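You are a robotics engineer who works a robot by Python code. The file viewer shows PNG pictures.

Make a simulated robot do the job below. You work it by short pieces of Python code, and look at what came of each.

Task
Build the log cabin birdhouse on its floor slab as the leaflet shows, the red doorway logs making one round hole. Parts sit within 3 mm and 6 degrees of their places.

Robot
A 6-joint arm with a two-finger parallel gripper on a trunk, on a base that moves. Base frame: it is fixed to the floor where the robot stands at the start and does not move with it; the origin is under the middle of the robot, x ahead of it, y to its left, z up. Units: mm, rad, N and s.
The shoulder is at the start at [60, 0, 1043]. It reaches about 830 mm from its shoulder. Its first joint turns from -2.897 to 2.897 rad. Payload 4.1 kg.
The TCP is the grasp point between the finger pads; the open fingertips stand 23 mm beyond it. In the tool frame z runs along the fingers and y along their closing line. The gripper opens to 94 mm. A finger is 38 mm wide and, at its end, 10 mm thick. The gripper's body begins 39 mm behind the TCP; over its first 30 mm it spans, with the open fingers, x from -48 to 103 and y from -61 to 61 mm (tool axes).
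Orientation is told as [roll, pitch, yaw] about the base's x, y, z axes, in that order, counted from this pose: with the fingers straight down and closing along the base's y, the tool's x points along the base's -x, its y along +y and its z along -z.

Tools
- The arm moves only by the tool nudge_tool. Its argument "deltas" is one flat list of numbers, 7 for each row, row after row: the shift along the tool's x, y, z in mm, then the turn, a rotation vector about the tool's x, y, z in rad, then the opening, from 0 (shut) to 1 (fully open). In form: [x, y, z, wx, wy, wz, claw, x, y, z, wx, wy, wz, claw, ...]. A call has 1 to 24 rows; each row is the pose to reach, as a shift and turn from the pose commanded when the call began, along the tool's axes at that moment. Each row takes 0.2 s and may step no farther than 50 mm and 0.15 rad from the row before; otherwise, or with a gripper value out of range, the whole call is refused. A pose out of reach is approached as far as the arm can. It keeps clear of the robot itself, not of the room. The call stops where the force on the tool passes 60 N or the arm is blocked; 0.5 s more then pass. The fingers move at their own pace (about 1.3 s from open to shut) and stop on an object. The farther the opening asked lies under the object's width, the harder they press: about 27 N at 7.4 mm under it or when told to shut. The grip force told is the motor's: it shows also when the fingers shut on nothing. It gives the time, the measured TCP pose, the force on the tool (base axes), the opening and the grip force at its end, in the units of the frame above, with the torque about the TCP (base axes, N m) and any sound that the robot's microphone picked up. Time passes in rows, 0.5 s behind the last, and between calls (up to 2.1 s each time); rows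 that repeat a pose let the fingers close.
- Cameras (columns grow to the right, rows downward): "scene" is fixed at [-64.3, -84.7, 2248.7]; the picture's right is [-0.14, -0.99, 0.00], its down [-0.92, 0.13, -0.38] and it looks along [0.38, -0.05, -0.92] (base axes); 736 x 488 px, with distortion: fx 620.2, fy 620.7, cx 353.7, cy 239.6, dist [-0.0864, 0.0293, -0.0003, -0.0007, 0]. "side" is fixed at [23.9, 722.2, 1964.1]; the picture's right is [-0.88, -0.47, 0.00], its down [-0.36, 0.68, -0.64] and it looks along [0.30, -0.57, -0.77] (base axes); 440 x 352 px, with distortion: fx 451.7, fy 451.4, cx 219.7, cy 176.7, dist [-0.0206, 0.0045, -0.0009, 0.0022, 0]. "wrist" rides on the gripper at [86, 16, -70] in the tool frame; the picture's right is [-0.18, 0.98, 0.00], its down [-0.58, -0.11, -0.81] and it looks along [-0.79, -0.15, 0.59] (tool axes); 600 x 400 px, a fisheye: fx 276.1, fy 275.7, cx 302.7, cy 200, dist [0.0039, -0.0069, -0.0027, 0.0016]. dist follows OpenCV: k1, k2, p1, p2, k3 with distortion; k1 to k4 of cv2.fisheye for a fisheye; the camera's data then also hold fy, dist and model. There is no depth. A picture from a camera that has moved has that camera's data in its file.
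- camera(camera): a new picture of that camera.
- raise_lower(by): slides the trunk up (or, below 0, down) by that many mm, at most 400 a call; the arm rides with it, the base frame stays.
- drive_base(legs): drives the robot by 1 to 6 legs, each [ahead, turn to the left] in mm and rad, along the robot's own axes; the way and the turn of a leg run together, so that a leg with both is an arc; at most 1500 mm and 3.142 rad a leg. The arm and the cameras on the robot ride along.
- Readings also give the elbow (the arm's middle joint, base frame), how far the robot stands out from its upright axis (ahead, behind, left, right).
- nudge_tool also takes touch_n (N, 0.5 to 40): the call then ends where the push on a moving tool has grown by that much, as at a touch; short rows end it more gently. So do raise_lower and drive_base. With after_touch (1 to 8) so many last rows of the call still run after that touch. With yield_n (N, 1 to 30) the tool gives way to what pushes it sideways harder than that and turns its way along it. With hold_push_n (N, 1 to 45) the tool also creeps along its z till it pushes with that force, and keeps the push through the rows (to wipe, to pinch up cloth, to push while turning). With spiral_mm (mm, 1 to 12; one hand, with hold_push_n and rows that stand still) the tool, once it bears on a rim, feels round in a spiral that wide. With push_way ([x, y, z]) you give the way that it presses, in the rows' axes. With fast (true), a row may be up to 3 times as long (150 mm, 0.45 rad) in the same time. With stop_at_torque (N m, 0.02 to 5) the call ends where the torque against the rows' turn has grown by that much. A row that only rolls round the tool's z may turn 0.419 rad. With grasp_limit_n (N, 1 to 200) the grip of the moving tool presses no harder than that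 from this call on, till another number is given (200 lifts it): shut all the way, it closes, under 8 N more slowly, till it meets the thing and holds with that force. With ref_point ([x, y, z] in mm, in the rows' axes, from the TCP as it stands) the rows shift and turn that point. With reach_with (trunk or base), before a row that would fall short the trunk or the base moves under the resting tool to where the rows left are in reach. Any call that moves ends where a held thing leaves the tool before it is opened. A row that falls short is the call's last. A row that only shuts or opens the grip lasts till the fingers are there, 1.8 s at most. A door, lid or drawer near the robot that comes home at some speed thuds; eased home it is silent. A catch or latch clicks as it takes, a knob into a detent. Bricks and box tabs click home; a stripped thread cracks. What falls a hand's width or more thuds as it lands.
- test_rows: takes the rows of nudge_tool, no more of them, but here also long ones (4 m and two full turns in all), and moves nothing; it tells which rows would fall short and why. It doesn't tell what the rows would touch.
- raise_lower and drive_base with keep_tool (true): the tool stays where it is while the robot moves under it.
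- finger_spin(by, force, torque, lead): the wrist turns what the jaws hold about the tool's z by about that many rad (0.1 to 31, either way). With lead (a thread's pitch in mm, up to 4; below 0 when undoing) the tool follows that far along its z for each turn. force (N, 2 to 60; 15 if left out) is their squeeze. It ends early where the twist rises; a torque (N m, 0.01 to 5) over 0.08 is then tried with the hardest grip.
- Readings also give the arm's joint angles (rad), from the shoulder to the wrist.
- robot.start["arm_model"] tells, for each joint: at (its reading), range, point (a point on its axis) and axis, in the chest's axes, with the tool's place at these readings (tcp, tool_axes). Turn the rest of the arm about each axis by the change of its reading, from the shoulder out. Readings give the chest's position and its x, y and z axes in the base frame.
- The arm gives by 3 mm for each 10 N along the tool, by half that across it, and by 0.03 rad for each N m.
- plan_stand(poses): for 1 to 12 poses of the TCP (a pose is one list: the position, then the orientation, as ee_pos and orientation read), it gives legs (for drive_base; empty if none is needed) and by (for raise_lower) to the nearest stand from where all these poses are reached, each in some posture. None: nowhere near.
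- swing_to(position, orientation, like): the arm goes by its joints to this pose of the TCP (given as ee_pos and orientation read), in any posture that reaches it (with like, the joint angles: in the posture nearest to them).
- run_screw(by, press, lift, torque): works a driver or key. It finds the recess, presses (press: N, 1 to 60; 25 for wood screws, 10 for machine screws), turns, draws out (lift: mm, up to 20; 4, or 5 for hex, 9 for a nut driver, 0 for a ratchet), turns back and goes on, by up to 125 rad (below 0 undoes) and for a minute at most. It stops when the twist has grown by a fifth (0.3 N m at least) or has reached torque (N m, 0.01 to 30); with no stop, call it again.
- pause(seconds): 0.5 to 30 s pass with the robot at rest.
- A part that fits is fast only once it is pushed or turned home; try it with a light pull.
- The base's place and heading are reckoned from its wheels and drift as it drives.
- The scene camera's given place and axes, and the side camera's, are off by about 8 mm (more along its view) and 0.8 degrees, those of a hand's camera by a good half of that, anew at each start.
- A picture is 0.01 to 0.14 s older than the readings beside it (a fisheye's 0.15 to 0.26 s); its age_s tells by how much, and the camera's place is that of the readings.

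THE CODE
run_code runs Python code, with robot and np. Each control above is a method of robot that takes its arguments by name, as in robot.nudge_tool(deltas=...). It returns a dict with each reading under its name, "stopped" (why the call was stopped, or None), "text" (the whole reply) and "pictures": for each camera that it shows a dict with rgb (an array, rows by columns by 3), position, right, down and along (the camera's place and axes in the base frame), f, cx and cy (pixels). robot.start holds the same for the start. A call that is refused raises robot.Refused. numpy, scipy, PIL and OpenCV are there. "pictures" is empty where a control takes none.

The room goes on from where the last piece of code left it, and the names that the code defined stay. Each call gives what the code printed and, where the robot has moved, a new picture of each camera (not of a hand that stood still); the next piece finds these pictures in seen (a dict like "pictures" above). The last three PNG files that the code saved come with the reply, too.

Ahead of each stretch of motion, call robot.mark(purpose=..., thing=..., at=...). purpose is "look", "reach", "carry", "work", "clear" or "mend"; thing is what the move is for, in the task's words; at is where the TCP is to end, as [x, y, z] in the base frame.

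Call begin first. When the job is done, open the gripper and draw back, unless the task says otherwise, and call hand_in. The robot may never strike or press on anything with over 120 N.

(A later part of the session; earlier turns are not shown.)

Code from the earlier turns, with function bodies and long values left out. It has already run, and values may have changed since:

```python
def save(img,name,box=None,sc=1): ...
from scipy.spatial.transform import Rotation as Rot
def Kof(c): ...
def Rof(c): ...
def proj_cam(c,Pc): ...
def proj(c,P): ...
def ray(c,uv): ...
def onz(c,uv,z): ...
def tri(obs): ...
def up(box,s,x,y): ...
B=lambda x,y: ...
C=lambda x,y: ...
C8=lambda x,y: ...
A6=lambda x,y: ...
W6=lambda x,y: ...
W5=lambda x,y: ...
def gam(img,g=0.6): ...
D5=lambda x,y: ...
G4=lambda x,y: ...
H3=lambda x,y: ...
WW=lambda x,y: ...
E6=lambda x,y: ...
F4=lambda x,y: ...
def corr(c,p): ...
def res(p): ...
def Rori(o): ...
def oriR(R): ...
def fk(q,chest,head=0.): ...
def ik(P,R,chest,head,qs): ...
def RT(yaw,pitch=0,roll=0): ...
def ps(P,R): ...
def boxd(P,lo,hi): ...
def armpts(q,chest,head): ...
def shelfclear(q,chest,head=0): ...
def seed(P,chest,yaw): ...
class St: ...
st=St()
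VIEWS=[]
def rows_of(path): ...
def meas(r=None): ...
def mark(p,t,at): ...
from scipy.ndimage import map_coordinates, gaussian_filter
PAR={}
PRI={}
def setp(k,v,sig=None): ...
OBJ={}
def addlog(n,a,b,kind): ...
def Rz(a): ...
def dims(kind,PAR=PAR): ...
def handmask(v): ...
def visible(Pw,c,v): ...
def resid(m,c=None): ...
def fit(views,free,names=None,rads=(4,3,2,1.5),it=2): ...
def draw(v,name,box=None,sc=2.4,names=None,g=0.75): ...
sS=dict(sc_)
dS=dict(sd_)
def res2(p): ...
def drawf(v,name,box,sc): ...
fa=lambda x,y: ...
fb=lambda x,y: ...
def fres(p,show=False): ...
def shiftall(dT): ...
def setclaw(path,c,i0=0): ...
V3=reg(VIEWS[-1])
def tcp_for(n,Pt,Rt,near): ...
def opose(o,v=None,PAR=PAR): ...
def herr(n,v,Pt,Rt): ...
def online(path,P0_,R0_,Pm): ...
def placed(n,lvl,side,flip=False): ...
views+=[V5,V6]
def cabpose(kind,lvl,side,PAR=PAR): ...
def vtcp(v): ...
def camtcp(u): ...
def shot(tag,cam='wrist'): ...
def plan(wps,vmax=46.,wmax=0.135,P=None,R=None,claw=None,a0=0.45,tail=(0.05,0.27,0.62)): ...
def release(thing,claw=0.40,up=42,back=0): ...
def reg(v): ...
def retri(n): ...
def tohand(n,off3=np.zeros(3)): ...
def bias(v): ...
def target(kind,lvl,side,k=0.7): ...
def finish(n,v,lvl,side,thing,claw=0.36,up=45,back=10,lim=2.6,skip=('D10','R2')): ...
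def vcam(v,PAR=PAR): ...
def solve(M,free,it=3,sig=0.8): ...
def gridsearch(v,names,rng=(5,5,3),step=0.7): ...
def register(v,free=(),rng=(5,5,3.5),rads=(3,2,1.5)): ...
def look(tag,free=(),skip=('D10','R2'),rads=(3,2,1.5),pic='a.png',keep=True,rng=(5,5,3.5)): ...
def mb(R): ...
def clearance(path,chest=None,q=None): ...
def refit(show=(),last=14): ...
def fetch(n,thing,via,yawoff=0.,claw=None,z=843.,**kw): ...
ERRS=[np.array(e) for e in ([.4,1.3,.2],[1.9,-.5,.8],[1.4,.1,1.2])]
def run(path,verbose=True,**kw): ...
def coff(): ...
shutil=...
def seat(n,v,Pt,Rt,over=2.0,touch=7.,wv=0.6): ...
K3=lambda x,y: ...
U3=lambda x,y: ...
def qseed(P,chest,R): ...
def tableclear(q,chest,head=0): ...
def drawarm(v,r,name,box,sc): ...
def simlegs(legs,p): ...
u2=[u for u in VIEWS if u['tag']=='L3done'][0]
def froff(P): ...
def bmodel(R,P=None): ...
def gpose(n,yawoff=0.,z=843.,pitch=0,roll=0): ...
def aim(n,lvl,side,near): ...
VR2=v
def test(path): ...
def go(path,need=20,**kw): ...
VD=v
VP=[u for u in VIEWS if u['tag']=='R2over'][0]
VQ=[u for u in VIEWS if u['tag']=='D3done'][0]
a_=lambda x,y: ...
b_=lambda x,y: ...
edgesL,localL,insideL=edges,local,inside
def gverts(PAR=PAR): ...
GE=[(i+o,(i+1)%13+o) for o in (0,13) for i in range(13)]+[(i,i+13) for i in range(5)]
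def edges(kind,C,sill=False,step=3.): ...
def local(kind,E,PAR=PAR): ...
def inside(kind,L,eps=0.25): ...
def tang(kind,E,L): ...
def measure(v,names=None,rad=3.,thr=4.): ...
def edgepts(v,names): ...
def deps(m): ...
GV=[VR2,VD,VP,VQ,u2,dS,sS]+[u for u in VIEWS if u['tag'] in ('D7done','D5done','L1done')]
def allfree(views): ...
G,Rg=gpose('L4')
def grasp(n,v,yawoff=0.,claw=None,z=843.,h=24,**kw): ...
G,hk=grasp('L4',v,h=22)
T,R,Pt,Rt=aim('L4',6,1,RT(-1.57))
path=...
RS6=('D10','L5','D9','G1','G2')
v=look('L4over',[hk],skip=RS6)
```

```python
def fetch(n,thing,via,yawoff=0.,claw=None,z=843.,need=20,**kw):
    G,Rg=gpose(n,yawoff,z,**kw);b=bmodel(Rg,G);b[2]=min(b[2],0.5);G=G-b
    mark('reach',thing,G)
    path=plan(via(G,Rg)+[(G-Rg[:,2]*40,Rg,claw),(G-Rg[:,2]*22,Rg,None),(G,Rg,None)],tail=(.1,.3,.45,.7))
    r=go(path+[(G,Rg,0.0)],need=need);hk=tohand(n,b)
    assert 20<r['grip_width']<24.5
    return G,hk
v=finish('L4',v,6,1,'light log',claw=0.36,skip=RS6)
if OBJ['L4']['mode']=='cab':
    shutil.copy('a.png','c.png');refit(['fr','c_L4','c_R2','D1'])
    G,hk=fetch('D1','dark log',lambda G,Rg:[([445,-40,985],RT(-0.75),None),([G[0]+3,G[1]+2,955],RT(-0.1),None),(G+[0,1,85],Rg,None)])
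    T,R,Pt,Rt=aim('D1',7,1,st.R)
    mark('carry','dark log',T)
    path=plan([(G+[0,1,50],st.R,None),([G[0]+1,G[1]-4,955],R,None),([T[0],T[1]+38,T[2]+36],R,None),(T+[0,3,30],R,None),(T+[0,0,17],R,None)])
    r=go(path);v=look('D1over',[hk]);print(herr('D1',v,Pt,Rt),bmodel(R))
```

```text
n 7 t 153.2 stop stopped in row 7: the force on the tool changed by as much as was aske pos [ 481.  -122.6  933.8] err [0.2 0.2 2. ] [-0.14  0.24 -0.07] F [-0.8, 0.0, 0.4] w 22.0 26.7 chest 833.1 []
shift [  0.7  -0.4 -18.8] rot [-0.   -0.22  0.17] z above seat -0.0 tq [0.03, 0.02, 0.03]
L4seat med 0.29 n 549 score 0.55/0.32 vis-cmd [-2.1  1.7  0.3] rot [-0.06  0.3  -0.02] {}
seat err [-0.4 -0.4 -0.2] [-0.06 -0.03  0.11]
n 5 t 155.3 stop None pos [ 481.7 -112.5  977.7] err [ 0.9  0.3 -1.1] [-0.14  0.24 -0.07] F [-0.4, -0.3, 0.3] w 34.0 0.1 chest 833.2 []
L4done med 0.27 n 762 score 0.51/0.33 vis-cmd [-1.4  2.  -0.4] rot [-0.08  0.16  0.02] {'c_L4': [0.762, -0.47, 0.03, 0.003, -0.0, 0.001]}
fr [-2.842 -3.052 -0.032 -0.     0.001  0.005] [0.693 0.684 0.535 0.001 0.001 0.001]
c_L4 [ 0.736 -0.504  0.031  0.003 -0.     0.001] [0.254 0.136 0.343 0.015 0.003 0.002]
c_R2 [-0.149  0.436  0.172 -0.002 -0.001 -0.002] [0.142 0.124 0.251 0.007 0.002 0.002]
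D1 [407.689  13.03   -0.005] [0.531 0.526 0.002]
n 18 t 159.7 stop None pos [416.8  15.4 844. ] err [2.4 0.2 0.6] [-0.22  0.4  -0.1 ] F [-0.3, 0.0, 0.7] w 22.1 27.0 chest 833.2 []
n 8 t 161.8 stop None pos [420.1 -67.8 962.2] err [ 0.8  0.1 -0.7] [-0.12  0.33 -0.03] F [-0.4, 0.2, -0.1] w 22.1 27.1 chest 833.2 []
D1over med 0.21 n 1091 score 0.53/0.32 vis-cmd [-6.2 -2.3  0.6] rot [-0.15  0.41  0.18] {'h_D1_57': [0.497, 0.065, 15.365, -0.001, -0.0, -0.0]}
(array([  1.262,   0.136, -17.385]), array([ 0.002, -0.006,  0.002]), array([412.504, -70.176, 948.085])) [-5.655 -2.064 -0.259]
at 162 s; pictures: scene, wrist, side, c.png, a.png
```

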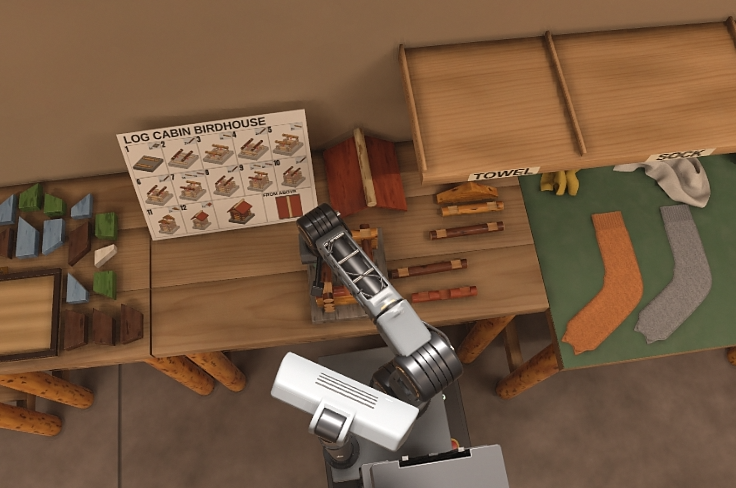

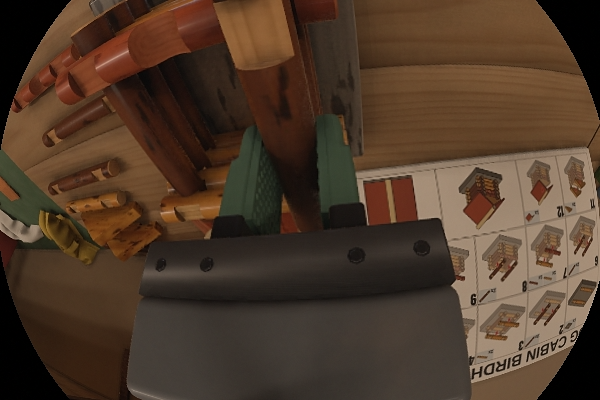

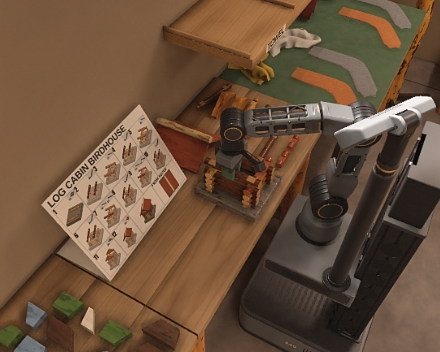

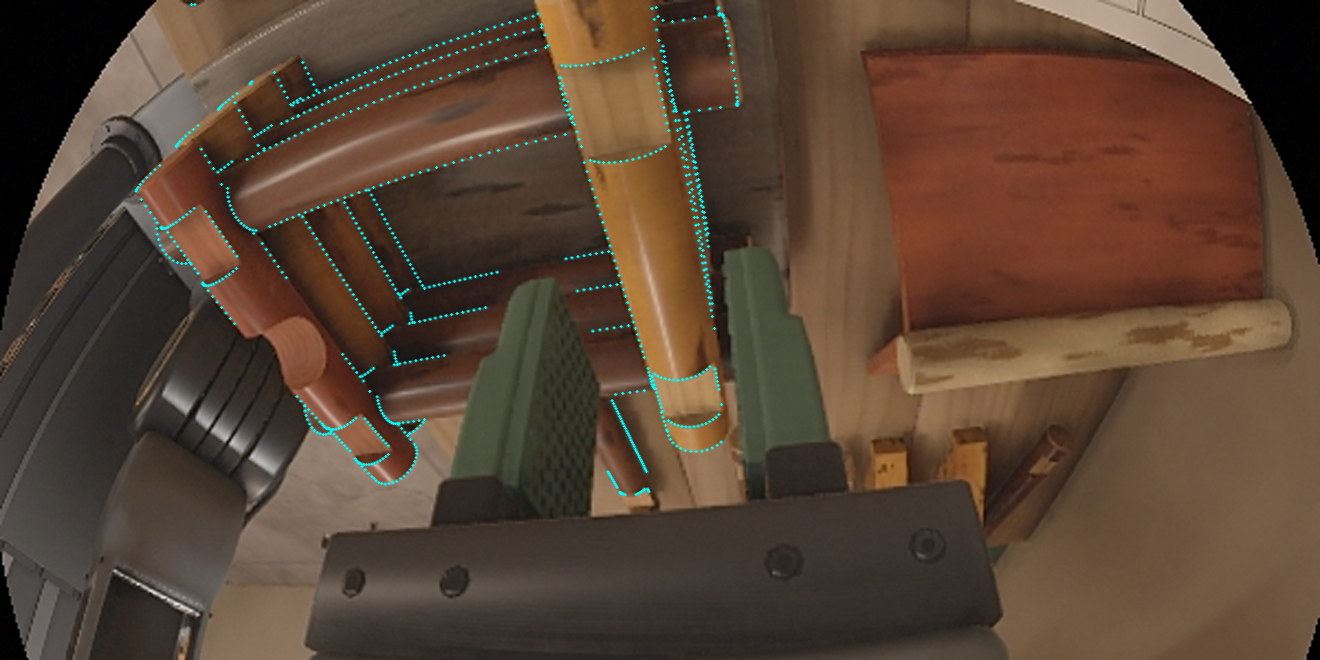

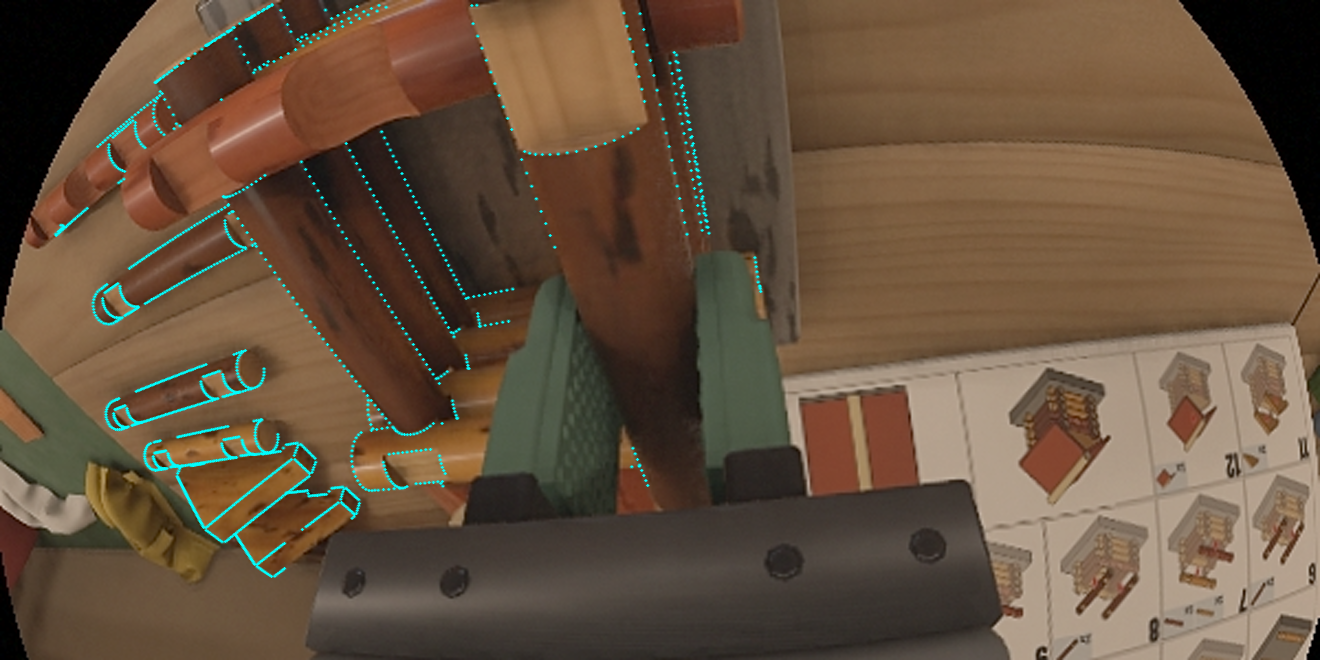

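```python
v['skip']=('D10',)
fit([v],[v['par'],hk],rads=(3,2,1.5));print(herr('D1',v,Pt,Rt))
v=finish('D1',v,7,1,'dark log',claw=0.36,skip=('D10',),back=6)
refit(['fr','c_D1','c_L4','c_R2','D8','R1'])
print([np.degrees(Rot.from_matrix(vtcp(u)[1]@u['cmd'][1].T).as_rotvec()).round(2) for u in views[-4:]])
```

```text
(array([  1.45 ,   0.036, -17.5  ]), array([ 0.001, -0.006,  0.001]), array([412.316, -70.077, 948.199]))
n 7 t 163.5 stop None pos [420.  -67.  945.4] err [-0.4  1.   1.6] [-0.18  0.44 -0.09] F [1.2, 0.3, 4.2] w 22.1 27.0 chest 833.3 []
shift [  1.1  -0.  -17.1] rot [ 0.06 -0.22  0.05] z above seat -0.4 tq [-0.03, 0.34, -0.03]
D1seat med 0.23 n 1130 score 0.55/0.31 vis-cmd [-6.8 -2.   2.5] rot [-0.16  0.43  0.08] {}
seat err [ 0.7 -0.1 -0.2] [ 0.04 -0.14  0.13]
n 5 t 165.7 stop None pos [415.  -68.1 988. ] err [ 0.8 -0.2 -0.7] [-0.24  0.15 -0.26] F [-0.5, 0.3, 0.0] w 34.1 0.0 chest 833.2 []
D1done med 0.23 n 1274 score 0.52/0.33 vis-cmd [-6.6 -1.9 -0.9] rot [-0.2   0.28  0.14] {'c_D1': [-0.45, 0.448, 0.128, 0.006, -0.001, 0.0]}
fr [-3.276 -3.114 -0.032 -0.001  0.001  0.005] [0.641 0.636 0.528 0.001 0.001 0.001]
c_D1 [-0.326  0.469  0.103  0.005 -0.001 -0.   ] [0.252 0.158 0.351 0.017 0.003 0.002]
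c_L4 [ 0.772 -0.583  0.019  0.004 -0.001  0.001] [0.17  0.118 0.254 0.011 0.002 0.002]
c_R2 [-0.082  0.327  0.147 -0.001 -0.001 -0.002] [0.126 0.098 0.225 0.007 0.001 0.001]
D8 [ 403.234 -319.514    1.601] [0.652 0.649 0.001]
R1 [ 335.273 -343.551    1.564] [0.681 0.677 0.002]
[array([-0.07,  0.41,  0.02]), array([-0.05,  0.2 ,  0.04]), array([-0.16,  0.41,  0.16]), array([-0.22,  0.32,  0.11])]
at 166 s; pictures: scene, wrist, side, a.png
```

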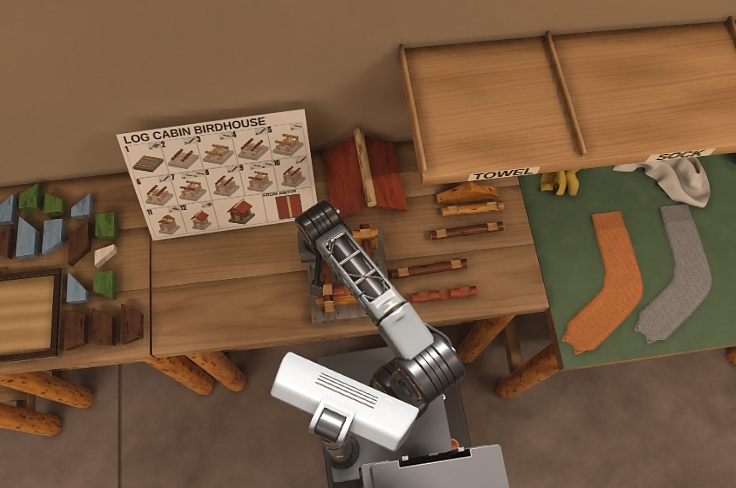

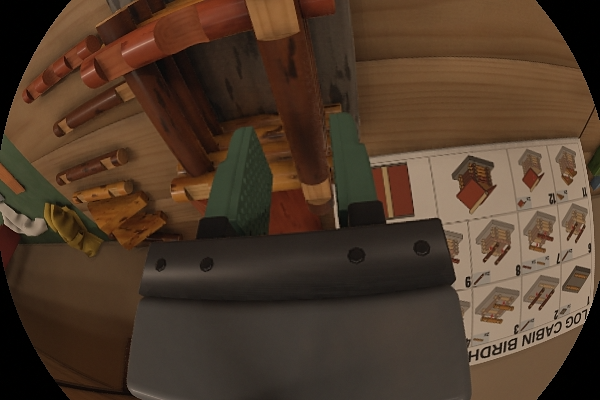

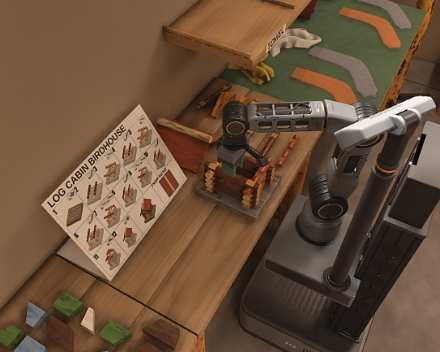

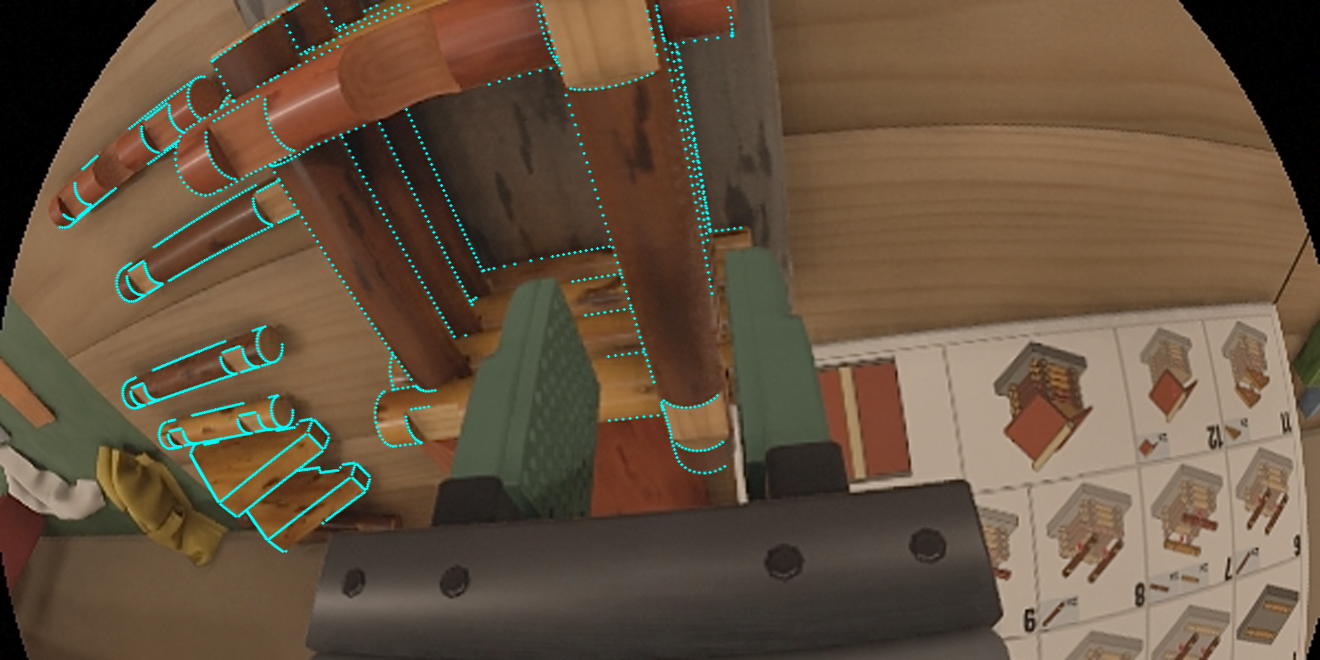

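```python
st.R=Rot.from_rotvec(np.radians([-.16,.32,-.12])).as_matrix()@st.R;st.P=st.P+[.7,0,-.4];ERRS.clear()
G,hk=fetch('D8','dark log',lambda G,Rg:[([408,-200,985],RT(-0.55),None),([402,-305,950],RT(-1.2),None),(G+[0,-1,68],Rg,None)],yawoff=-np.pi,need=15)
T,R,Pt,Rt=aim('D8',7,-1,RT(0))
mark('carry','dark log',T)
path=plan([(G+[0,-2,40],st.R,None),([402,-315,950],RT(-0.95),None),([408,-245,985],RT(-0.25),None),(T+[0,-6,31],R,None),(T+[0,0,17],R,None)])
print(clearance(path)[0])
r=go(path,need=15);v=look('D8over',[hk],skip=('D10',));print(herr('D8',v,Pt,Rt),bmodel(R))
```

```text
n 17 t 170.1 stop None pos [ 404.6 -318.2  844.1] err [0.  2.1 1.2] [ 0.06 -0.17 -0.12] F [-1.5, 0.0, 3.6] w 22.0 26.6 chest 833.2 []
[89, 63, 49, 39, 32, 28, 24, 20, 18, 16, 17, 25, 51, 70, 75, 75]
n 16 t 173.6 stop None pos [ 418.9 -170.3  961. ] err [ 0.4 -1.2 -1.2] [ 0.07 -0.19 -0.18] F [0.5, 0.0, -0.9] w 22.0 27.2 chest 833.2 []
D8over med 0.24 n 1077 score 0.51/0.32 vis-cmd [-6.3 -2.9  1.2] rot [ 0.15 -0.02  0.11] {'h_D8_60': [-1.5, -0.015, 14.273, -0.001, 0.001, -0.001]}
(array([ -2.012,   1.956, -18.423]), array([-0.004, -0.   ,  0.002]), array([ 413.673, -171.988,  949.075])) [-6.702 -1.619  0.007]
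at 174 s; pictures: scene, wrist, side, a.png
```

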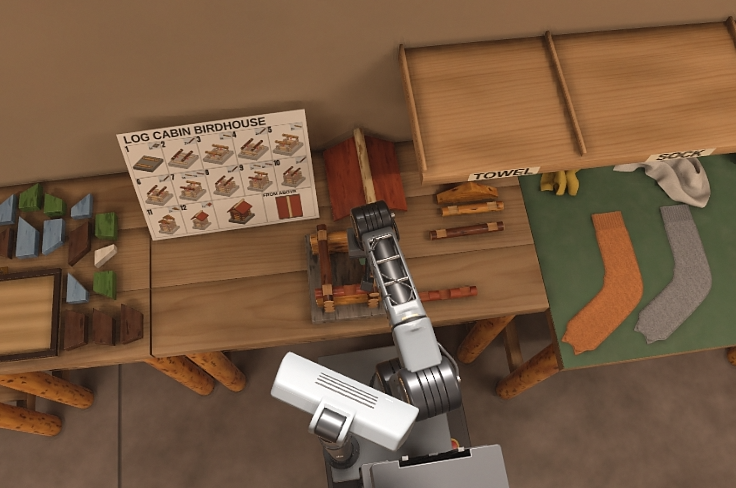

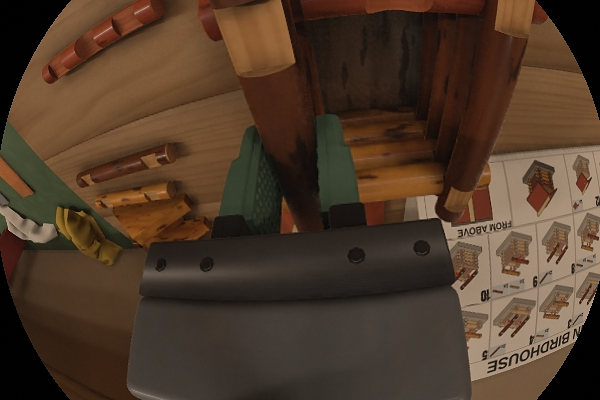

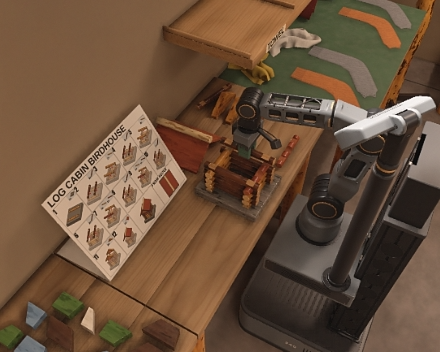

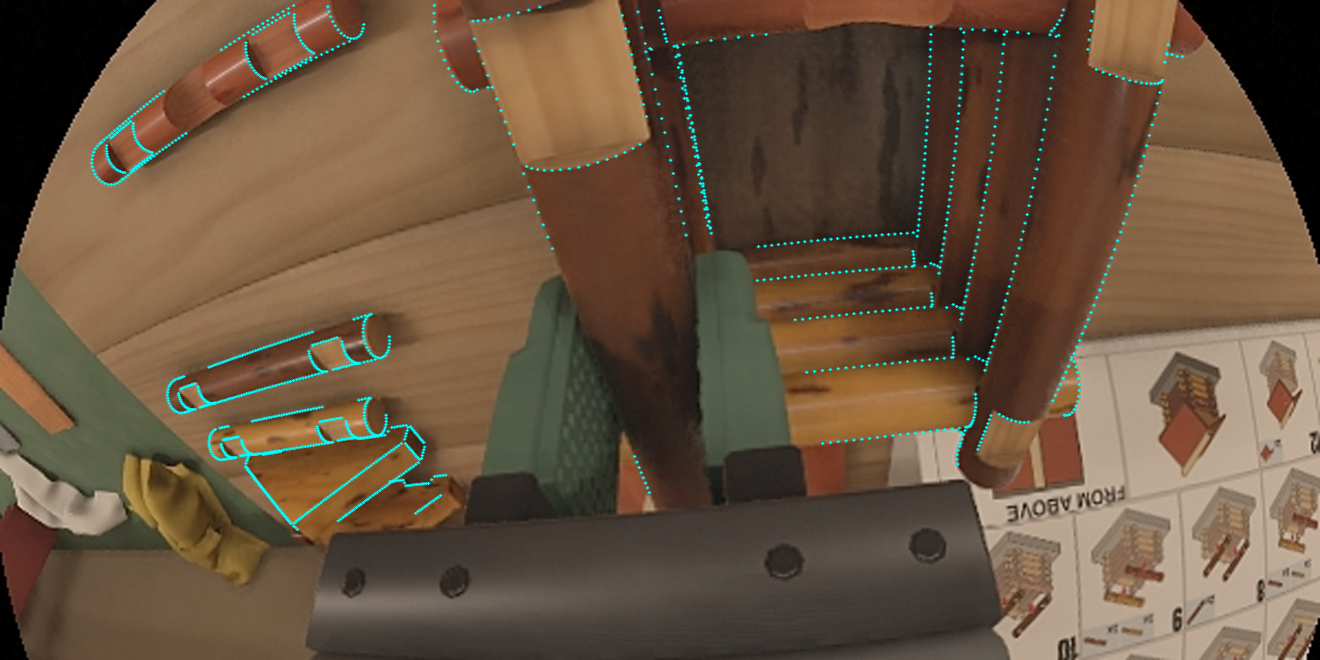

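```python
seat.__defaults__=(2.0,7.,0.72)
v=finish('D8',v,7,-1,'dark log',claw=0.33,skip=('D10',),back=6)
refit(['fr','mount','c_D1','c_D8','c_L4','c_R2','L5','G1','G2','D9','R1'])
```

```text
n 7 t 175.2 stop None pos [ 416.6 -167.4  944.6] err [0.  0.1 2.5] [ 0.17 -0.07 -0.26] F [0.0, 0.1, 6.2] w 22.0 27.5 chest 833.3 []
shift [ -1.9   1.6 -18.1] rot [-0.15 -0.01  0.08] z above seat 0.5 tq [-0.02, 0.14, -0.02]
D8seat med 0.23 n 954 score 0.50/0.33 vis-cmd [-6.4 -1.4  3. ] rot [0.17 0.14 0.04] {}
seat err [ 0.  -1.1 -0.1] [-0.09 -0.16  0.1 ]
n 5 t 177.6 stop None pos [ 411.  -166.6  988.3] err [0.5 0.6 1.2] [ 0.23 -0.07 -0.26] F [0.1, -0.4, 1.1] w 31.2 0.0 chest 833.2 []
D8done med 0.26 n 1219 score 0.52/0.33 vis-cmd [-6.5 -1.2  1.2] rot [0.26 0.06 0.07] {'c_D8': [0.149, 0.886, 0.044, 0.003, -0.001, -0.002]}
fr [-3.038 -2.919  0.384 -0.     0.001  0.005] [0.626 0.623 0.546 0.001 0.001 0.001]
mount [ 3.748  0.981  0.014  0.001  0.002 -0.   ] [0.77  0.499 0.299 0.003 0.003 0.002]
c_D1 [-0.388  0.379  0.103 -0.012  0.    -0.001] [0.153 0.128 0.244 0.01  0.002 0.001]
c_D8 [ 0.142  0.848  0.005  0.003 -0.001 -0.002] [0.255 0.157 0.342 0.016 0.003 0.002]
c_L4 [ 0.798 -0.545  0.04   0.003 -0.001  0.001] [0.139 0.115 0.206 0.011 0.002 0.001]
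c_R2 [-0.025  0.373  0.134  0.    -0.001 -0.001] [0.122 0.096 0.204 0.007 0.001 0.001]
L5 [ 548.021 -454.109    1.557] [0.784 0.775 0.002]
G1 [ 585.304 -448.97     1.564] [0.793 0.789 0.002]
G2 [ 645.651 -449.361    1.566] [0.844 0.84  0.005]
D9 [ 490.279 -428.401    1.587] [0.747 0.737 0.002]
R1 [ 335.471 -343.569    1.565] [0.681 0.676 0.001]
at 178 s; pictures: scene, wrist, side, a.png
```

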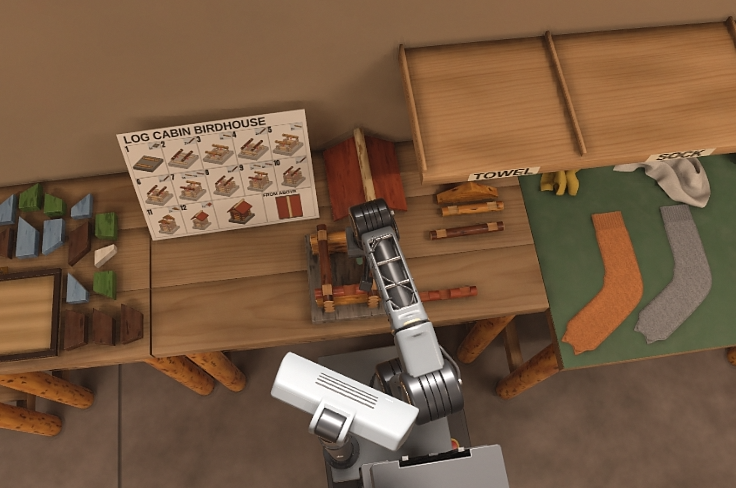

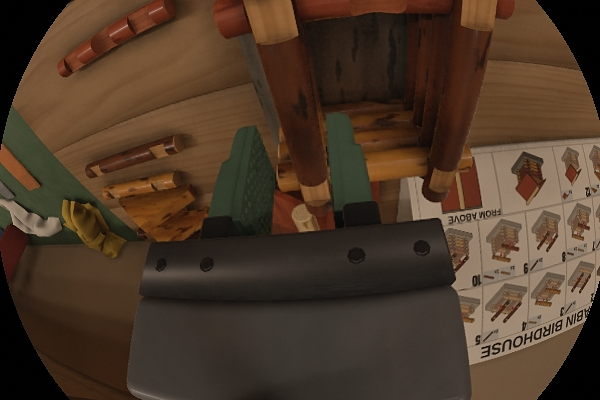

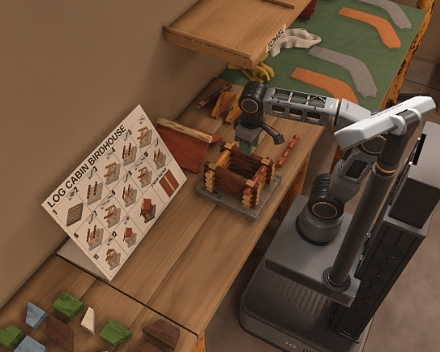

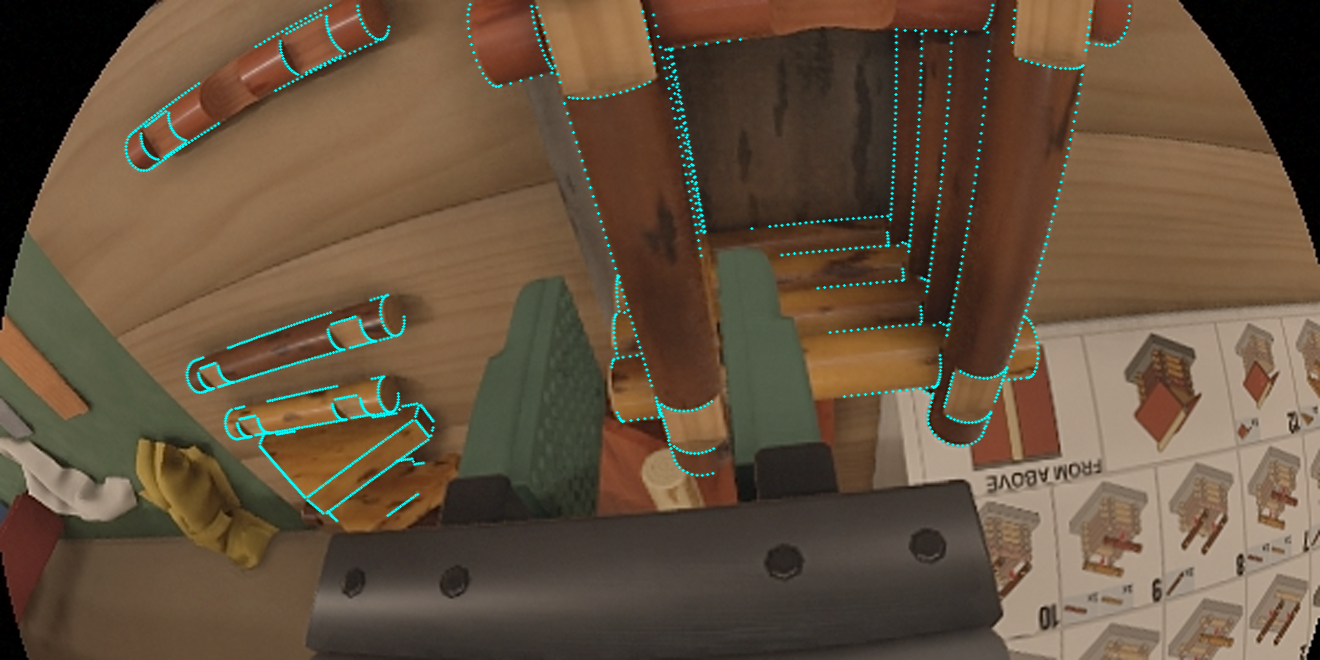

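```python
c=corr(V3,PAR['wrist']);T_,R_=V3['tcp'];o=R_.T@(c['position']-T_)
for nm_,uv in dict(intip=(760,280),outtip=(812,280),step0=(828,348),step1=(841,352),base=(865,487),cin=(795,492),cout=(876,490),cend=(882,540),padend=(775,512),Lout=(590,308),Lstep0=(574,378),Lstep1=(558,386),Lbase=(525,518),Lc=(512,522),Lc2=(507,570)).items():
    d=R_.T@ray(c,WW(*uv))[0];print(nm_,[(o+d*(xx-o[0])/d[0])[1:].round(1).tolist() for xx in (18.5,15)])
```

```text
intip [[12.4, 20.7], [12.1, 25.3]]
outtip [[21.6, 18.8], [21.7, 23.3]]
step0 [[22.5, 0.9], [22.6, 4.6]]
step1 [[24.4, -0.3], [24.6, 3.3]]
base [[24.8, -26.0], [25.0, -23.6]]
cin [[15.5, -25.6], [15.4, -23.2]]
cout [[26.2, -26.6], [26.5, -24.3]]
cend [[26.0, -34.2], [26.3, -32.2]]
padend [[12.8, -28.4], [12.4, -26.2]]
Lout [[-19.5, 20.3], [-21.4, 24.9]]
Lstep0 [[-19.6, 1.9], [-21.5, 5.6]]
Lstep1 [[-22.3, 0.6], [-24.4, 4.3]]
Lbase [[-23.2, -25.5], [-25.3, -23.0]]
Lc [[-25.3, -25.9], [-27.5, -23.6]]
Lc2 [[-24.6, -33.9], [-26.7, -31.9]]
at 178 s; pictures: none, as the robot has not moved
```

```python
def gpose2(n,yawoff,depth,pitch=0,roll=0,along=0,lat=0):
    P,R=opose(OBJ[n]);Rg=RT(PAR[n][2]+yawoff-PAR['fr'][5],pitch,roll)
    return P-Rg[:,2]*depth+Rg[:,1]*lat+R[:,0]*along,Rg
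G,Rg=gpose2('L5',-np.pi,18,roll=-.175,lat=-1);print(G,Rg[:,2],Rg[:,1]);G=G-bmodel(Rg,G)
mark('reach','light log',G)
H=G-Rg[:,2]*30+Rg[:,0]*10
path=plan([([402,-255,980],RT(-0.5),0.303),([412,-370,925],RT(-1.15,0,-.1),None),([470,H[1]+12,884],Rg,None),(H,Rg,None)])
print(clearance(path)[0]);r=go(path,need=15)
v=look('L5hover',['L5'],skip=(),pic=None);VL5=v
draw(v,'a.png');print(bmodel(Rg))
```

```text
[ 543.904 -454.03   845.645] [ 0.174 -0.003 -0.985] [ 0.985 -0.019  0.174]
[70, 53, 37, 25, 21, 25, 30, 37, 45, 52, 55, 58, 51, 43, 40, 39]
n 16 t 181.1 stop None pos [ 539.3 -446.2  873.6] err [ 0.4 -0.4 -1. ] [ 0.4  -0.12 -0.18] F [-0.1, 0.5, 0.7] w 28.2 0.1 chest 833.2 []
L5hover med 0.27 n 711 score 0.52/0.27 vis-cmd [-2.6  1.8 -0.3] rot [0.51 0.05 0.13] {'L5': [548.014, -454.032, 1.555]}
[0.022 1.661 0.362]
at 181 s; pictures: scene, wrist, side, a.png
```

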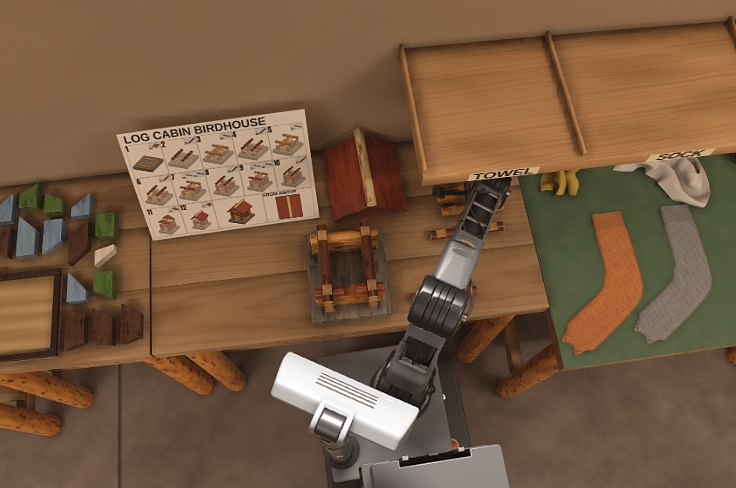

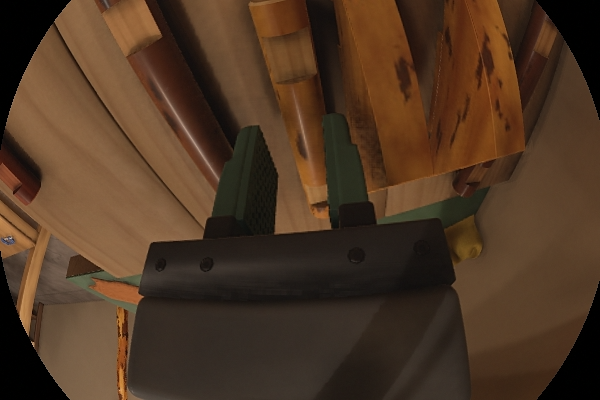

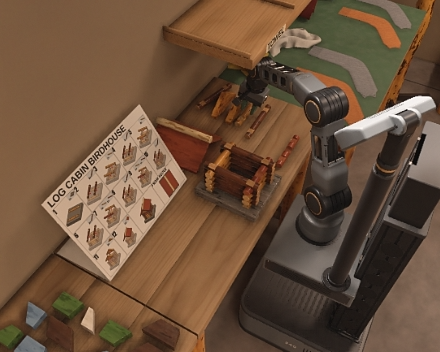

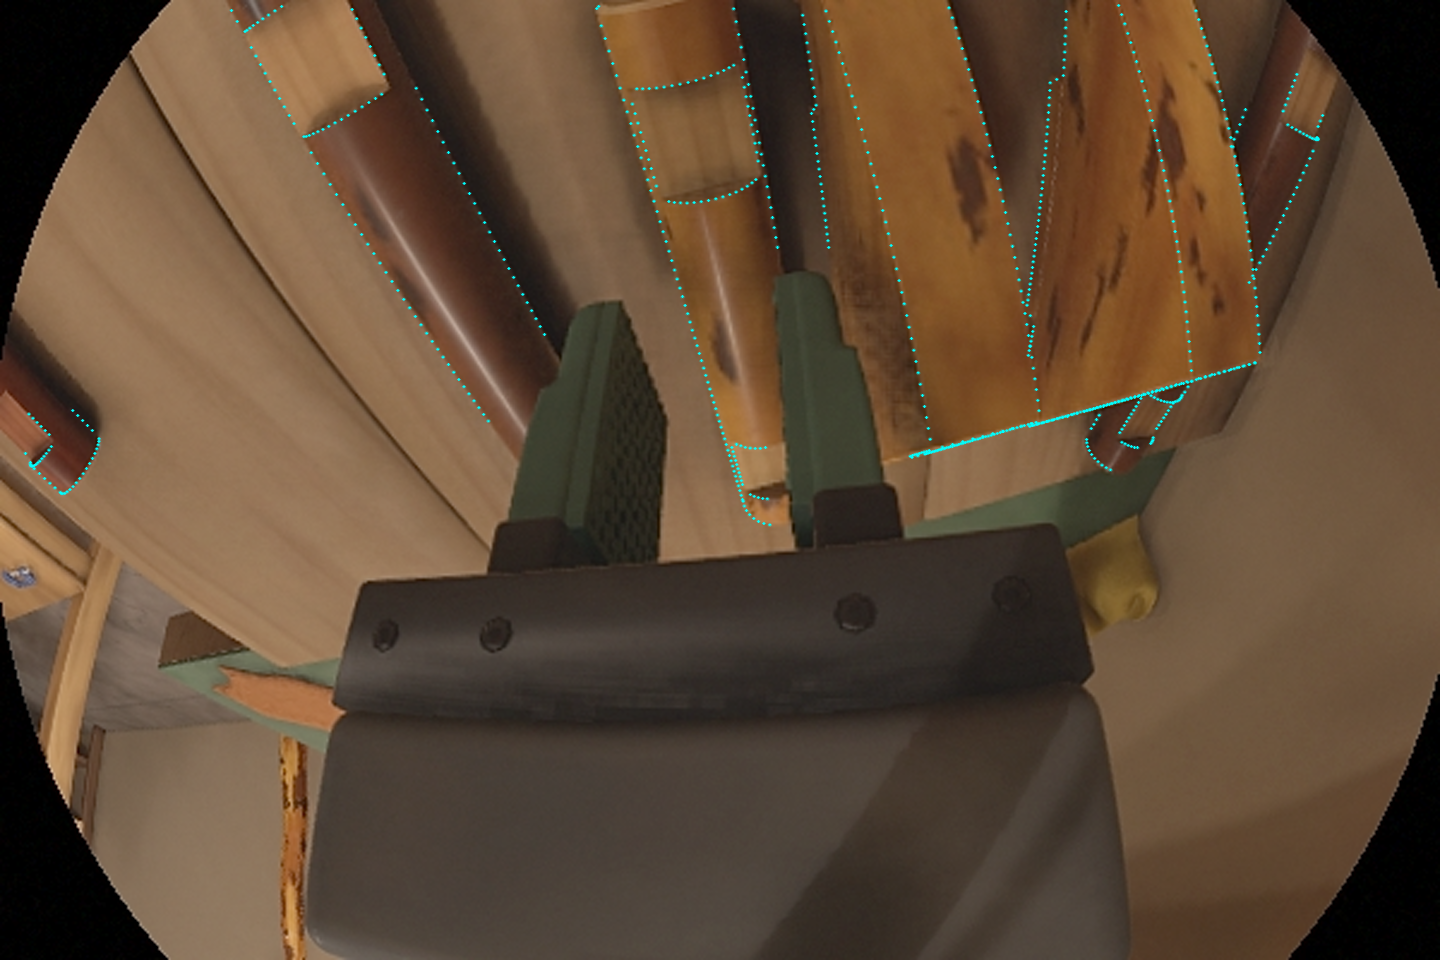

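```python
def settle():
    r=robot.pause(seconds=0.5);st.r=r;return r
r=settle();print(r['ee_pos'],st.P)
v=look('L5hover2',['L5'],skip=(),pic=None);VL5=v
refit(['fr','mount','L5','G1','G2','D10','D9','gshape']);print(bias(v),bmodel(Rg))
```

```text
[539.1, -446.1, 873.8] [ 538.871 -445.776  874.638]
L5hover2 med 0.29 n 700 score 0.52/0.28 vis-cmd [-1.2  1.  -0.6] rot [ 0.47 -0.08  0.22] {'L5': [548.063, -453.936, 1.556]}
fr [-2.731 -3.038  0.019 -0.     0.001  0.005] [0.673 0.67  0.597 0.001 0.001 0.001]
mount [ 3.645  0.807 -0.005  0.001  0.002 -0.001] [0.746 0.461 0.298 0.003 0.003 0.002]
L5 [ 548.519 -454.282    1.556] [0.769 0.75  0.002]
G1 [ 585.776 -449.058    1.565] [0.778 0.766 0.002]
G2 [ 646.192 -449.78     1.566] [0.811 0.803 0.003]
D10 [ 702.037 -471.83     1.337] [0.866 0.86  0.003]
D9 [ 490.801 -428.648    1.588] [0.737 0.716 0.001]
gshape [ 11.157  78.14    2.066  56.858 -11.447] [0.037 0.174 0.135 0.103 0.119]
[-0.699  0.683 -0.845] [0.131 1.437 0.018]
at 182 s; pictures: scene, wrist, side
```

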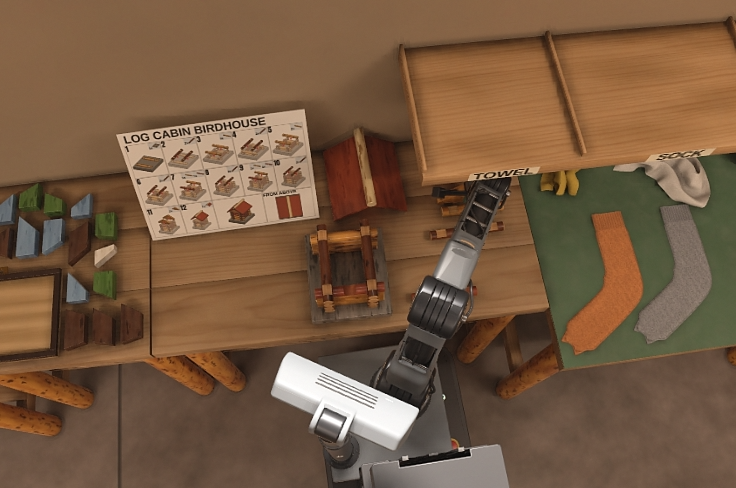

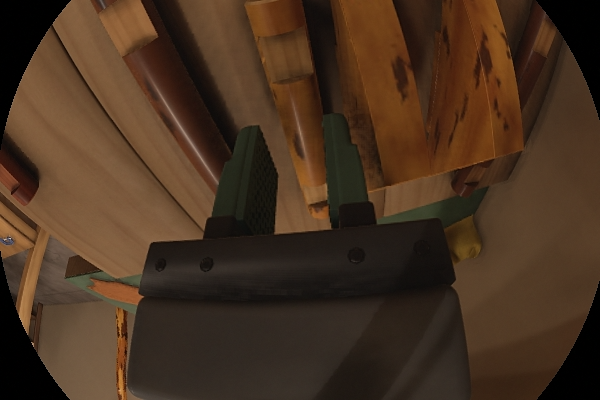

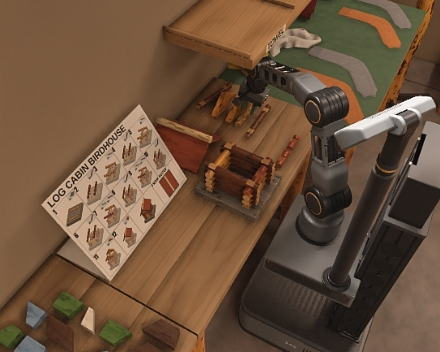

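```python
b=0.8*bias(v)+0.2*bmodel(Rg)
st.R=Rot.from_rotvec(np.radians([.33,-.05,-.1])).as_matrix()@st.R
G,Rg=gpose2('L5',-np.pi,17.6,roll=-.175,lat=-0.8);G=G-b
path=[(G-Rg[:,2]*h+Rg[:,0]*a,Rg,st.claw) for h,a in ((25,5),(19,1),(14,0),(9,0),(4,0),(0,0))]
r=go(path,touch_n=4)
if not r['stopped']:
    r=run([(G,Rg,0.)]);hk=tohand('L5',b);PRI[hk][1][3]=0.03
    v=look('L5grip',[hk],skip=())
```

```text
n 6 t 183.2 stop None pos [ 544.6 -454.5  847.1] err [-0.6  0.5  1.3] [-0.17 -0.11 -0.13] F [-0.1, 0.4, 3.0] w 28.0 0.1 chest 833.2 []
n 1 t 184.0 stop None pos [ 544.4 -454.5  846.7] err [-0.8  0.5  0.9] [-0.06 -0.11 -0.13] F [-0.8, -0.4, 2.1] w 22.2 26.7 chest 833.2 []
L5grip med 0.27 n 425 score 0.49/0.23 vis-cmd [-1.3  0.6  0.1] rot [ 0.04 -0.05  0.22] {'h_L5_65': [0.593, -0.092, 17.576, -0.056, 0.001, 0.002]}
at 184 s; pictures: scene, wrist, side, a.png
```

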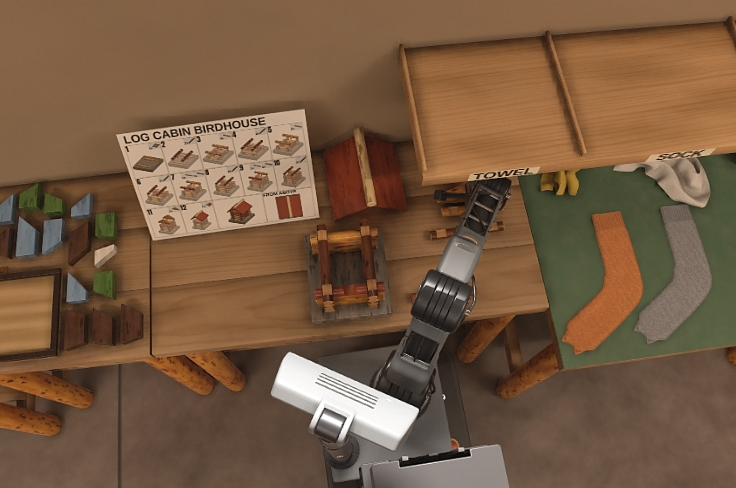

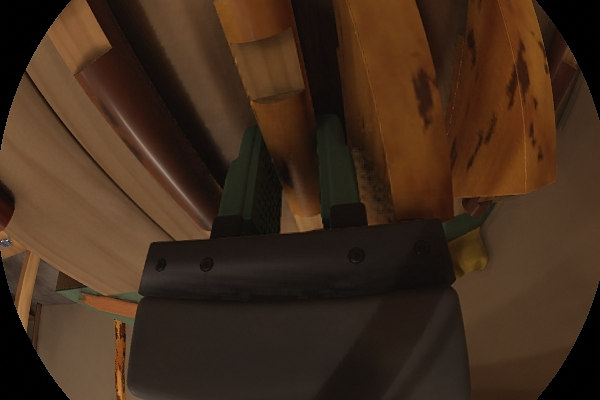

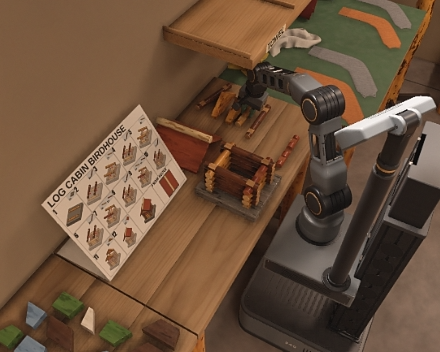

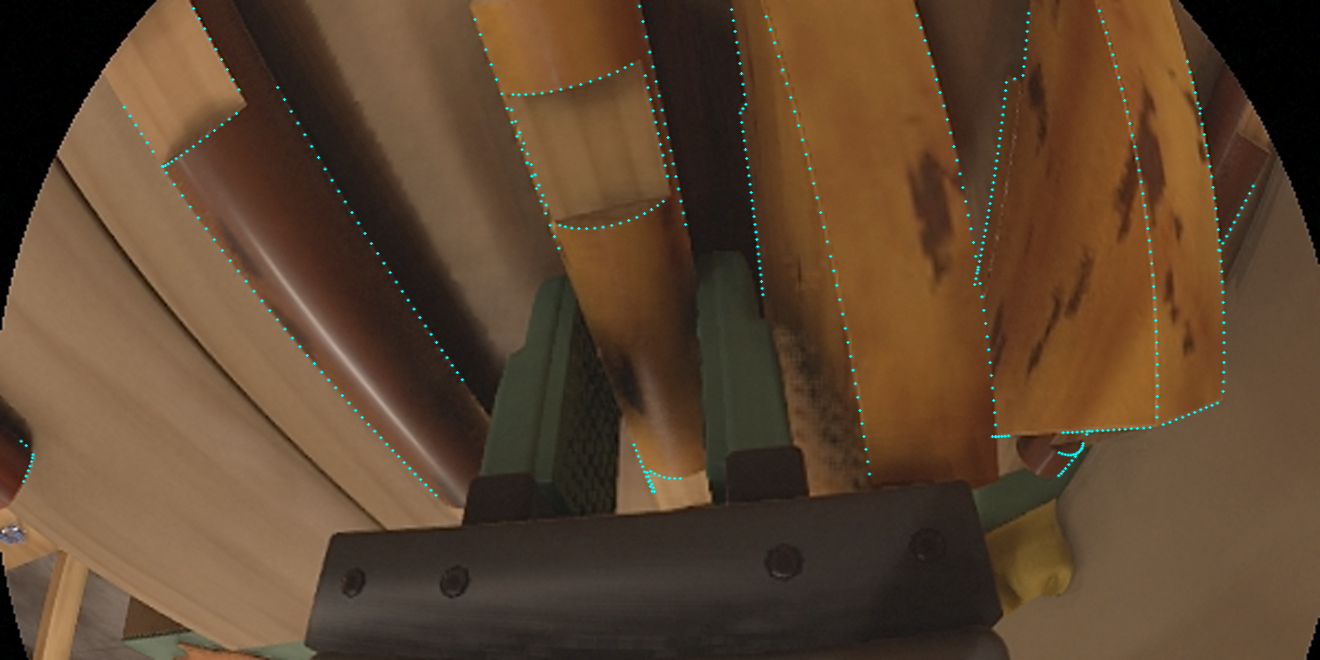

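```python
PAR[hk][3]=-.03;PRI[hk][0][3]=-.03;PRI[hk][1][3]=.003
T,R,Pt,Rt=aim('L5',8,1,st.R);print(T,R[:,2])
mark('carry','light log',T)
path=plan([(G-st.R[:,2]*26,st.R,None),([480,-440,888],st.R,None),([428,-385,930],R,None),([422,-285,988],R,None),([442,-180,1000],R,None),(T+[-3,-3,31],R,None),(T+[0,0,17],R,None)])
print(clearance(path)[0]);RS7=('D10','D9','G1','G2')
r=go(path,need=15);v=look('L5over',[hk],skip=RS7);print(herr('L5',v,Pt,Rt),bmodel(R))
```

```text
[ 477.605 -122.956  959.577] [ 0.145 -0.006 -0.989]
[44, 44, 50, 45, 37, 27, 24, 23, 35, 62, 91, 107, 108, 109]
n 14 t 187.1 stop None pos [ 477.8 -122.6  975.3] err [ 0.2  0.4 -1.3] [-0.03  0.03  0.12] F [0.5, 0.1, -0.3] w 22.2 27.0 chest 833.2 []
L5over med 0.22 n 679 score 0.53/0.31 vis-cmd [-3.1  1.7  0.6] rot [0.07 0.01 0.5 ] {'h_L5_65': [0.592, -0.065, 17.591, -0.03, 0.002, 0.001]}
(array([  1.158,  -0.531, -17.284]), array([-0.001,  0.001, -0.005]), array([ 477.018, -120.77 ,  959.789])) [-1.923  1.106 -0.019]
at 187 s; pictures: scene, wrist, side, a.png
```

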